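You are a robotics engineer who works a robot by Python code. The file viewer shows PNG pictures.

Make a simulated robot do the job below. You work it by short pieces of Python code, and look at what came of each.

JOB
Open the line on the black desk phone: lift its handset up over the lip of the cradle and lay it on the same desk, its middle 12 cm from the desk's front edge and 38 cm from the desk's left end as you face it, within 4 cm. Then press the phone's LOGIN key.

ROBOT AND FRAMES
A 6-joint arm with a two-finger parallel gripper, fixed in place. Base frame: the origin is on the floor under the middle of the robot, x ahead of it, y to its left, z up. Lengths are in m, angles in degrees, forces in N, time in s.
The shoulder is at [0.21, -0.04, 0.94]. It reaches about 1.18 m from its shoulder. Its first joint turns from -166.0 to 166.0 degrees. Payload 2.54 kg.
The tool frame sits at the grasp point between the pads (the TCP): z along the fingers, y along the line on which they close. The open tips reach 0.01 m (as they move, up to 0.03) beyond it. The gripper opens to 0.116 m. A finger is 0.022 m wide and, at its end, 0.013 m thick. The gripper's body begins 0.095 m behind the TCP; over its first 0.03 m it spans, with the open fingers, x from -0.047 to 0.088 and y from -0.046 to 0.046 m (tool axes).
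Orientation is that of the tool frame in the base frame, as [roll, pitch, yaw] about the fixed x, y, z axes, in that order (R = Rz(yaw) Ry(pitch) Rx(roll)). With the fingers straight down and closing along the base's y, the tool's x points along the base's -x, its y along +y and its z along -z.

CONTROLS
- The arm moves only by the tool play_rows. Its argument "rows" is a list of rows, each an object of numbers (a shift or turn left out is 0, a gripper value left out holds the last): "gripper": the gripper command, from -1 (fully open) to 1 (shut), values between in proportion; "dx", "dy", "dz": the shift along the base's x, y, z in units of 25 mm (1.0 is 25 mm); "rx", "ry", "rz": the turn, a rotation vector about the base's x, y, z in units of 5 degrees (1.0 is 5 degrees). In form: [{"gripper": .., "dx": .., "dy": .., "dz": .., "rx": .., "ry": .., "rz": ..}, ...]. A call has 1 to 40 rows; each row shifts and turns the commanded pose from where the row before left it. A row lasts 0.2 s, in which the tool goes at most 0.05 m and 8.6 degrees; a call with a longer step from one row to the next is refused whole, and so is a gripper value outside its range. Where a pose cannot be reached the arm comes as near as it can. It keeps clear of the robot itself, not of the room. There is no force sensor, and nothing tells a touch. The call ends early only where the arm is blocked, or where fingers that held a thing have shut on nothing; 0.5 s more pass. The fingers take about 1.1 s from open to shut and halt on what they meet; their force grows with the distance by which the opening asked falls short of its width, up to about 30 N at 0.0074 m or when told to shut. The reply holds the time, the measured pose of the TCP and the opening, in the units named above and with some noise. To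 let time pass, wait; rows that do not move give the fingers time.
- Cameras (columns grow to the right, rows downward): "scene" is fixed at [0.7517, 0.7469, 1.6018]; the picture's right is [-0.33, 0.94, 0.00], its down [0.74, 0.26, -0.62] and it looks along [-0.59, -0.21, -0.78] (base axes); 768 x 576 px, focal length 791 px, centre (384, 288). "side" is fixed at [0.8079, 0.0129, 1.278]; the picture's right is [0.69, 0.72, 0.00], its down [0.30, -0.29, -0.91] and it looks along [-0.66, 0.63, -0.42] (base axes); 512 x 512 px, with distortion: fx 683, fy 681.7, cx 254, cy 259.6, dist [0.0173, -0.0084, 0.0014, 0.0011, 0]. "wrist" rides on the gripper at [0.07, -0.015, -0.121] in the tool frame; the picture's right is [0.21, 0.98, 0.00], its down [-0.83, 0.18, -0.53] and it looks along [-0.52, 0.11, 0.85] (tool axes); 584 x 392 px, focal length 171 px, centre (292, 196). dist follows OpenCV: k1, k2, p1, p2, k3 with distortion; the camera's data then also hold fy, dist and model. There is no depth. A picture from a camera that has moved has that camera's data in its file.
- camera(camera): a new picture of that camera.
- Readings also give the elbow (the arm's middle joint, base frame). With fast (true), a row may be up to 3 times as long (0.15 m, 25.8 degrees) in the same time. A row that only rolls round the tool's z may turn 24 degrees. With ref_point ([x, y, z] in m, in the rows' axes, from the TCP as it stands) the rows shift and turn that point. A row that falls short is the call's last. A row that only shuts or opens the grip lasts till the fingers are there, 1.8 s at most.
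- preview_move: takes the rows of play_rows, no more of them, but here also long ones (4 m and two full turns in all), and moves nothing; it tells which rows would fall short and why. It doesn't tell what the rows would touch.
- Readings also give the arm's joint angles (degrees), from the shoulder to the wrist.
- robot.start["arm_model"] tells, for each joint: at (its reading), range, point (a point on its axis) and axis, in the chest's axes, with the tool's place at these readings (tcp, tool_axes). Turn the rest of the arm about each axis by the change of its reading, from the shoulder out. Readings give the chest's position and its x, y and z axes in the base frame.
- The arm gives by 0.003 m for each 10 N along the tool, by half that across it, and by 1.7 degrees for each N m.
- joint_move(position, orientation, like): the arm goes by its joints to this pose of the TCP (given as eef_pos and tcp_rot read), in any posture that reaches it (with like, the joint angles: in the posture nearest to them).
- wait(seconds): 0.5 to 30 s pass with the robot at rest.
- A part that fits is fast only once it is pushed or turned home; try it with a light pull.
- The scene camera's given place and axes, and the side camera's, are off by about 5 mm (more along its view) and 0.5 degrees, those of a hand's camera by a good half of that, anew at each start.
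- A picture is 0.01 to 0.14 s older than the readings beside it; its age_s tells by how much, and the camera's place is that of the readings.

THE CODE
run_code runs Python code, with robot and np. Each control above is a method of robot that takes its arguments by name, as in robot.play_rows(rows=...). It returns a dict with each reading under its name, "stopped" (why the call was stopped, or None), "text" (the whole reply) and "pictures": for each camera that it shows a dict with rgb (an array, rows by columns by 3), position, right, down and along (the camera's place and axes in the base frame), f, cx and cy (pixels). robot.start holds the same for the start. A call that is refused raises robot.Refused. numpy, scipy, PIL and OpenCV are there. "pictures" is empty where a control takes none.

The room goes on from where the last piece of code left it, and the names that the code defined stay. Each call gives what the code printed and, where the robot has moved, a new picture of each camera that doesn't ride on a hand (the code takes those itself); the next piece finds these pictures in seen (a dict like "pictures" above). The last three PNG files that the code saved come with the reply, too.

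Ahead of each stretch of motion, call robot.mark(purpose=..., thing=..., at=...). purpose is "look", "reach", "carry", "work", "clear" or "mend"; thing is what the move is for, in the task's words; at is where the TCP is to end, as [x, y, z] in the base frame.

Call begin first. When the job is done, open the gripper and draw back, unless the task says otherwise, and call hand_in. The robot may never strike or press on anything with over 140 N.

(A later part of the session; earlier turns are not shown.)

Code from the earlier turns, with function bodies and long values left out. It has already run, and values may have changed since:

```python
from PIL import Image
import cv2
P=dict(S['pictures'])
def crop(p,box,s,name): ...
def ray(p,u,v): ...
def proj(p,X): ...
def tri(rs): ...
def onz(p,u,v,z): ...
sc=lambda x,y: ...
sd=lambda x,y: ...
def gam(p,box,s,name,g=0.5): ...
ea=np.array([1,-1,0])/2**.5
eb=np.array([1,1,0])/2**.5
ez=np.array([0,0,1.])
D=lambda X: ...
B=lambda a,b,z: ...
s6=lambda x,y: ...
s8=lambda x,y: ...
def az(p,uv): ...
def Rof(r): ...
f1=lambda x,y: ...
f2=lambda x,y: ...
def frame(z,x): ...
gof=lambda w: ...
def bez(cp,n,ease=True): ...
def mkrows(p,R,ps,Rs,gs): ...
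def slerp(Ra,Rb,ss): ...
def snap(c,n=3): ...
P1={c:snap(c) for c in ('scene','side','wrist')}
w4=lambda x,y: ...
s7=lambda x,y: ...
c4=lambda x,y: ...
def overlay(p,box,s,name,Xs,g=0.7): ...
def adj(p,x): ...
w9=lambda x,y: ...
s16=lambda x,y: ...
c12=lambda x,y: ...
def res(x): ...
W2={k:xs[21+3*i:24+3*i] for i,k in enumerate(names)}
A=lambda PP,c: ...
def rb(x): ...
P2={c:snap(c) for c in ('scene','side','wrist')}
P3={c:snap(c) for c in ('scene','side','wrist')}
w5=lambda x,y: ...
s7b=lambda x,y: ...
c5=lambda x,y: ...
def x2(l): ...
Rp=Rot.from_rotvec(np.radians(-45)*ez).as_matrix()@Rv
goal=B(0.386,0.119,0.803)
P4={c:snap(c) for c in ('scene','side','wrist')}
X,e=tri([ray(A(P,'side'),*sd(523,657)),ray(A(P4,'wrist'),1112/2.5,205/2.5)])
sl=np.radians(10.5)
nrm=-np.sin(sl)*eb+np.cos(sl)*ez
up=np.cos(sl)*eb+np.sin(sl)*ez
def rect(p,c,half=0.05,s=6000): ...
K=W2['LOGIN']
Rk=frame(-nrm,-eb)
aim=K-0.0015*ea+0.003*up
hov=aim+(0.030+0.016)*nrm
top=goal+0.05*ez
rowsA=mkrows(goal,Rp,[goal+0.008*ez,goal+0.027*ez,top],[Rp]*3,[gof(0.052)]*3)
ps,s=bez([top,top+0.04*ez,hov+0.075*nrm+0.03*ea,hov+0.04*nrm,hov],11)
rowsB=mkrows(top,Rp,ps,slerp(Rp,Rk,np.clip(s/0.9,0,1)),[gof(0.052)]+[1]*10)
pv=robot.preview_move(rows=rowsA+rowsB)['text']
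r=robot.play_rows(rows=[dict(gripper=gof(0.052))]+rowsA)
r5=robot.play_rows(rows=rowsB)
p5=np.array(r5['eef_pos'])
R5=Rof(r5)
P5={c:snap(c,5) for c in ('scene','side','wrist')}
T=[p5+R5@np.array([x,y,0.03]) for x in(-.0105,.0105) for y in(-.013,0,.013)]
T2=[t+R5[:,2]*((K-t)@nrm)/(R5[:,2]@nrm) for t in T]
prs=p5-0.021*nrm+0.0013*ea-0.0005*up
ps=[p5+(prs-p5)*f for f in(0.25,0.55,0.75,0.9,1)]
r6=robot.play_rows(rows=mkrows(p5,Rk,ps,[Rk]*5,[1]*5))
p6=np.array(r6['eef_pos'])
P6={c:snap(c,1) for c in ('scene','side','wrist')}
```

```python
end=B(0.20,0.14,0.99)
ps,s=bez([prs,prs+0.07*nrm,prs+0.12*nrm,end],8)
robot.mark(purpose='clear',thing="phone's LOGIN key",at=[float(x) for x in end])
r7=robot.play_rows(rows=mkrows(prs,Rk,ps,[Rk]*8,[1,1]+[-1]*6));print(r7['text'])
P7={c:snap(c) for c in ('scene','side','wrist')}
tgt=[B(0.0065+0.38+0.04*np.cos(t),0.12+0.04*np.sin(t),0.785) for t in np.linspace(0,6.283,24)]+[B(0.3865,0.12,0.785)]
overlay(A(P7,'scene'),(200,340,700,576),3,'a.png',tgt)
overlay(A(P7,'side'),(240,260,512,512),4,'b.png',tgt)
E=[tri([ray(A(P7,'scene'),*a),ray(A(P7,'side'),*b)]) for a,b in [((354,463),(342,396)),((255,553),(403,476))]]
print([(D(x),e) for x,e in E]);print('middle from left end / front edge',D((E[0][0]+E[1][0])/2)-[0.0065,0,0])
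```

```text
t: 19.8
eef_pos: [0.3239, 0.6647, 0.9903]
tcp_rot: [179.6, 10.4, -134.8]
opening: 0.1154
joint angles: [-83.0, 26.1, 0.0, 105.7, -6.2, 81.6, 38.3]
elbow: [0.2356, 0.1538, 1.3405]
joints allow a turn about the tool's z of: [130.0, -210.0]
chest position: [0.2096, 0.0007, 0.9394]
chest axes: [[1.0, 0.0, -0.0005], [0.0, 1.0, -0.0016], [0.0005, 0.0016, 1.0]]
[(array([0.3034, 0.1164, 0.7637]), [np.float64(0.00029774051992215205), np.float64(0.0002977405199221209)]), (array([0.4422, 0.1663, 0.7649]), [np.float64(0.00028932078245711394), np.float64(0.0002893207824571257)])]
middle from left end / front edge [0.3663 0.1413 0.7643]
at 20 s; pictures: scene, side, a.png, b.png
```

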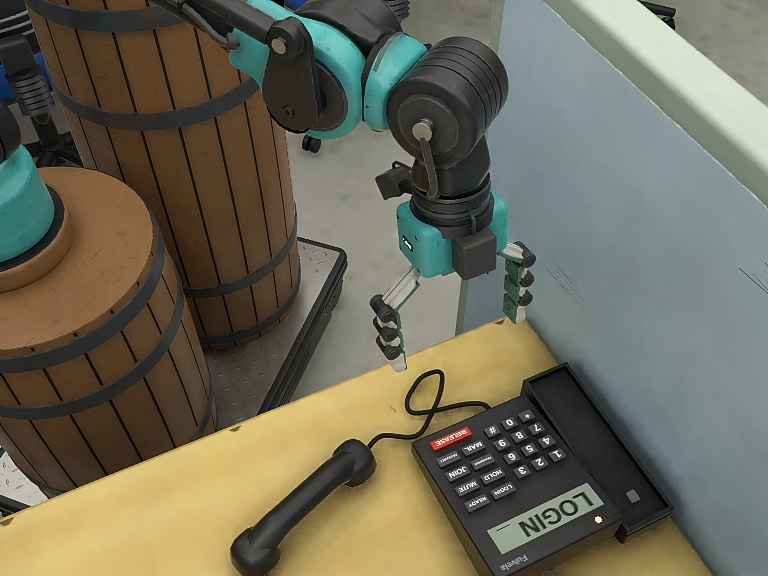

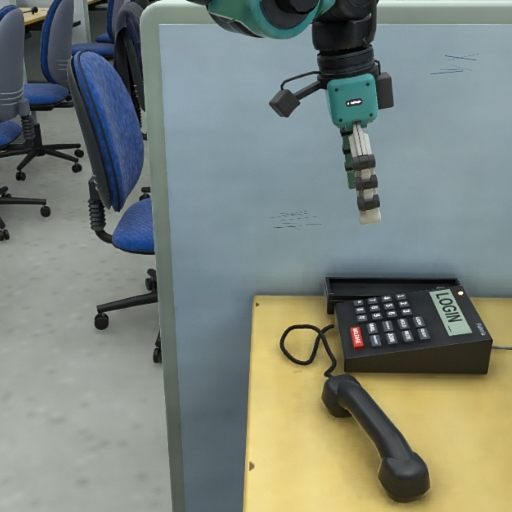

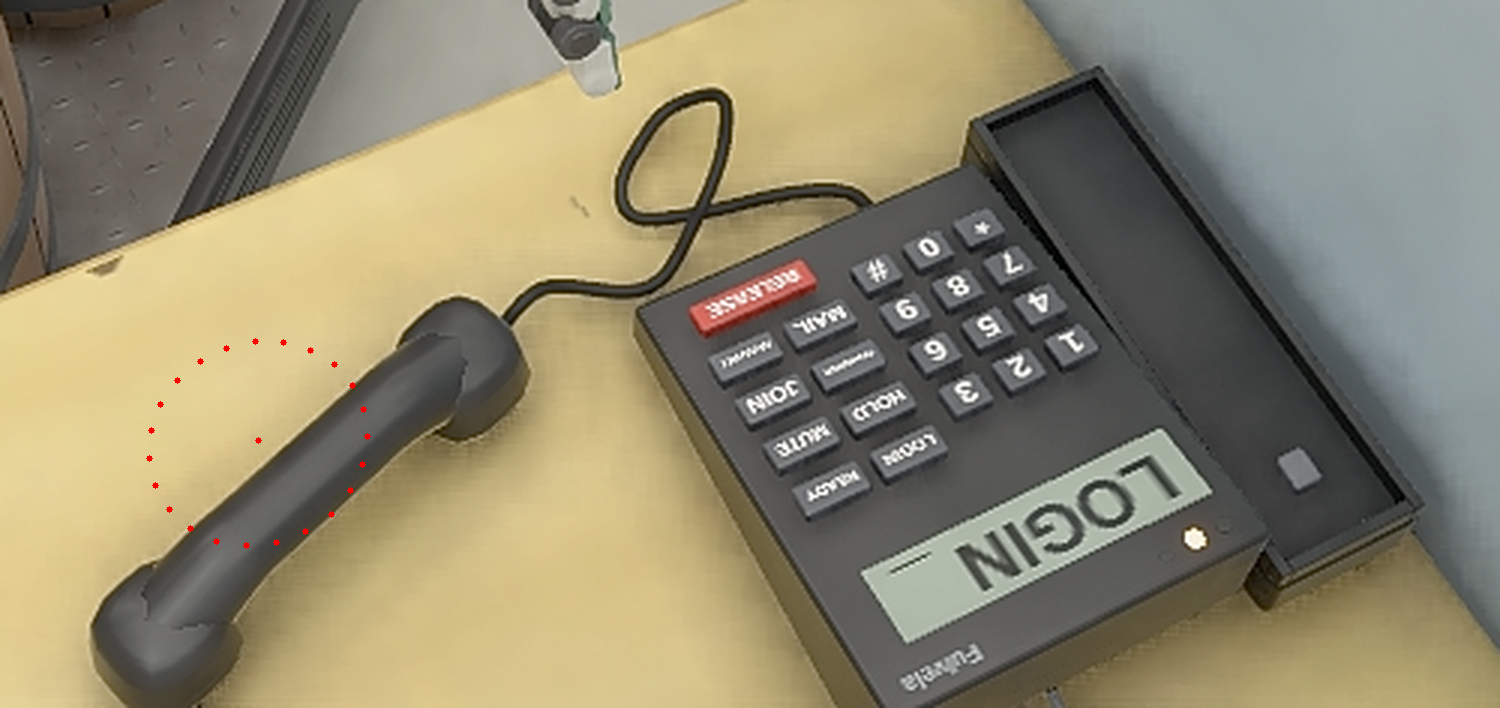

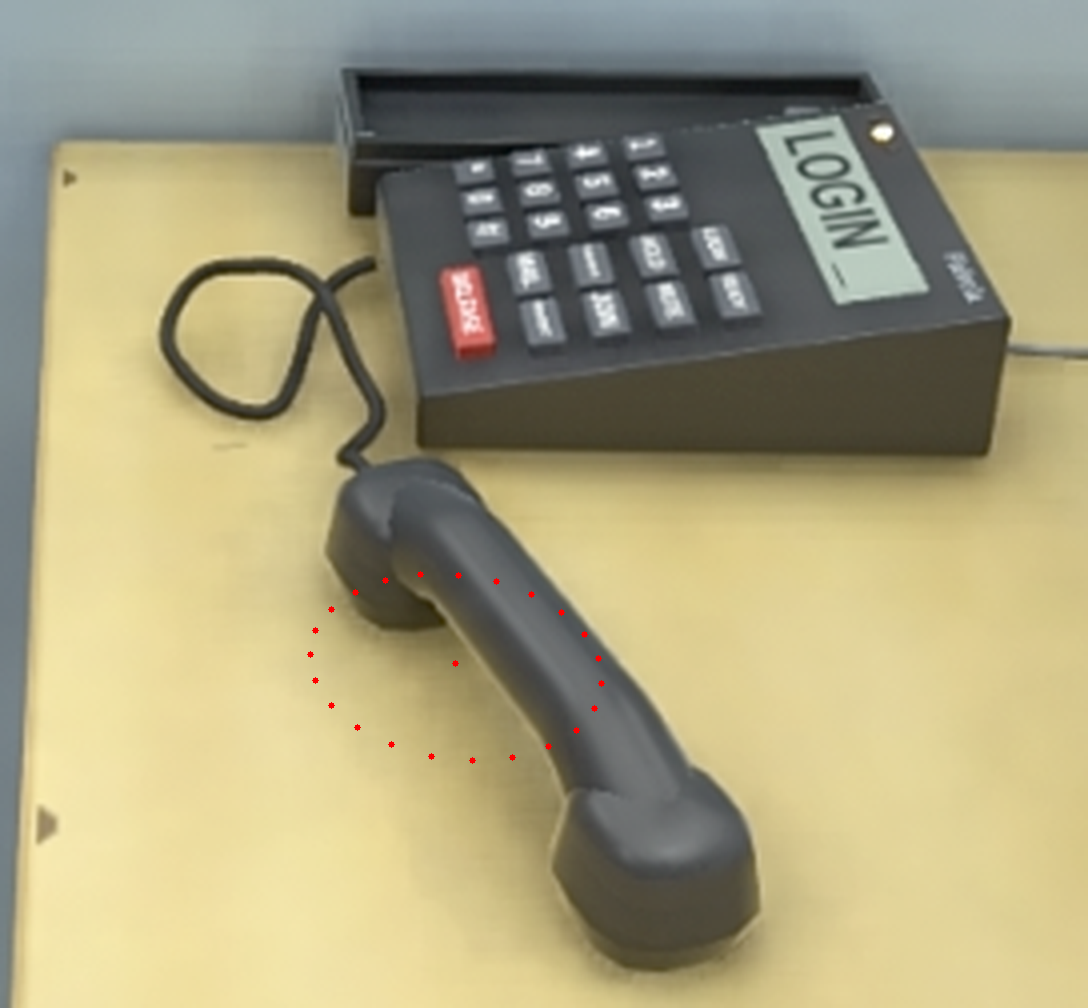

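```python
robot.wait(seconds=1.5)
P8={c:snap(c) for c in ('scene','side','wrist')}
g=lambda PP:cv2.cvtColor(PP['scene']['rgb'],cv2.COLOR_RGB2GRAY)
for PP in (P5,P6,P7,P8):
    m=g(PP)[436:576,225:380]<90;m[:12,:30]=0;ys,xs_=np.nonzero(m);print(xs_.mean(),ys.mean(),m.sum())
print('phone shift',cv2.phaseCorrelate(g(P)[420:500,425:560].astype('f4'),g(P8)[420:500,425:560].astype('f4')))
gam(P8['wrist'],(0,0,584,392),2.5,'a.png',.8)
```

```text
76.46528513084253 71.7528361821207 6611
76.54592145015106 71.72175226586103 6620
76.05835913312694 71.50743034055728 6460
76.05081332300543 71.50859798605732 6455
phone shift ((0.5317616034016766, 0.0475680714630613), 0.8356768429720843)
at 21 s; pictures: scene, side, a.png
```

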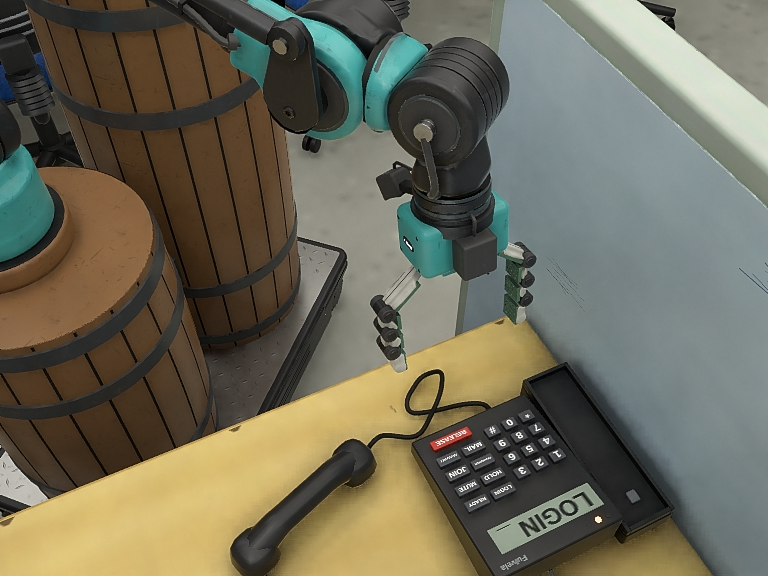

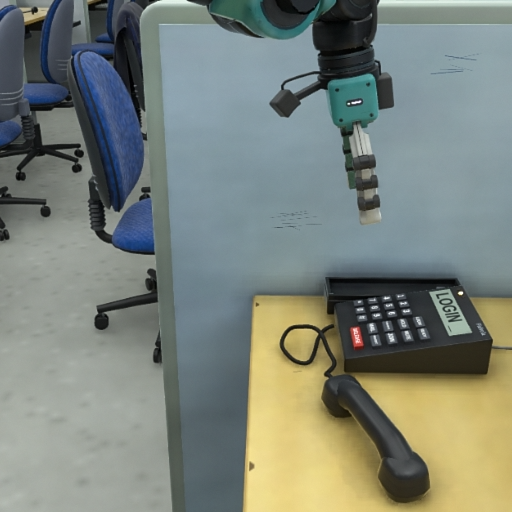

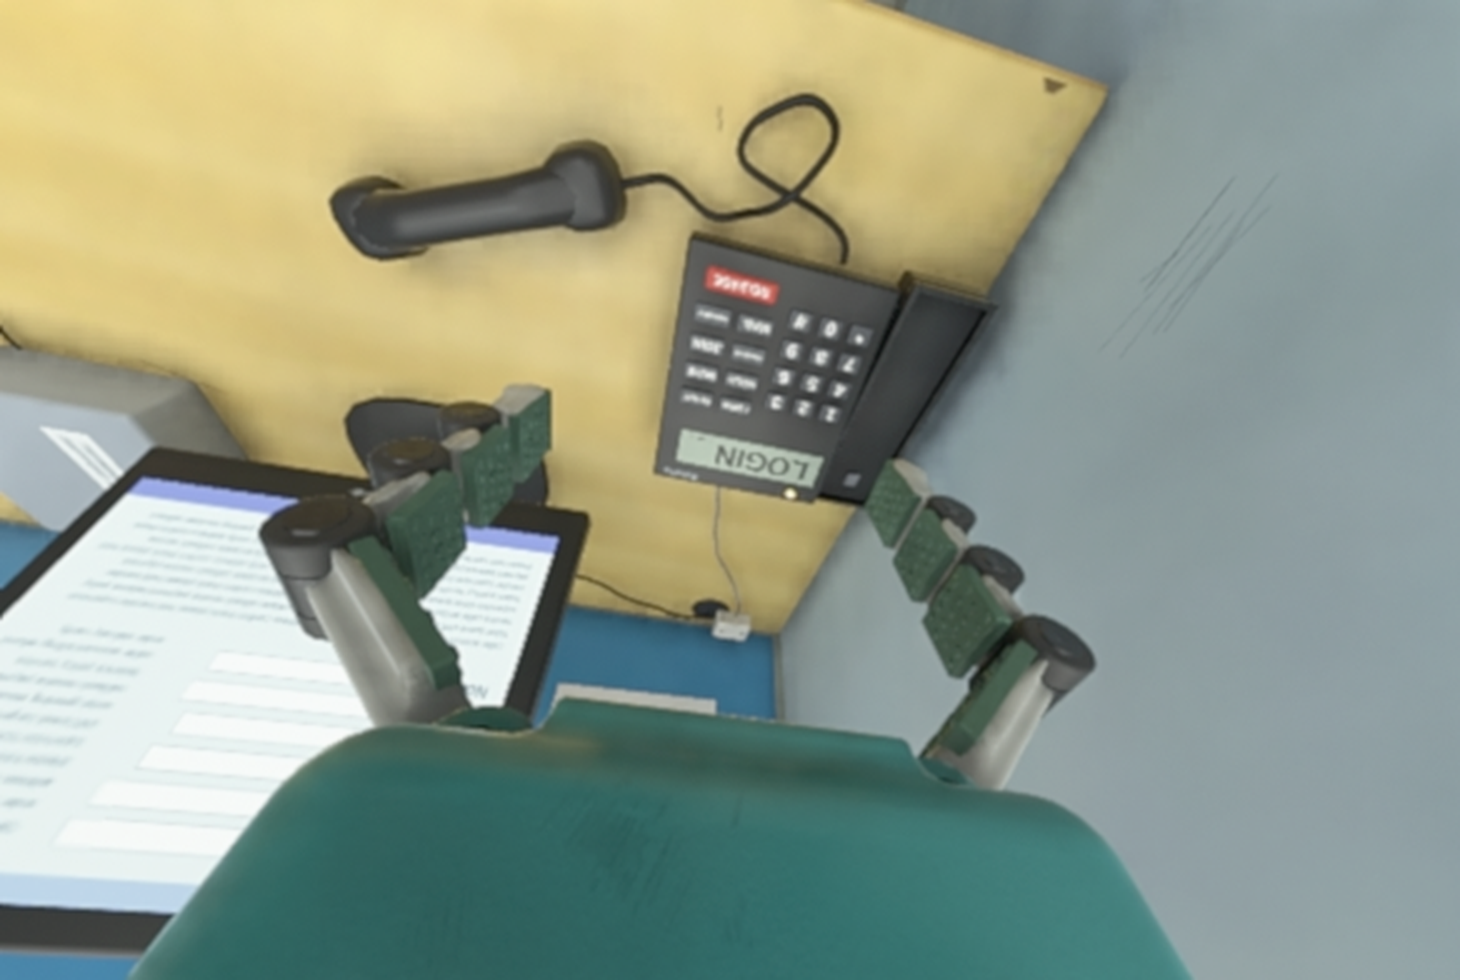

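Request:
hand_in()

```text
Handed in.
```

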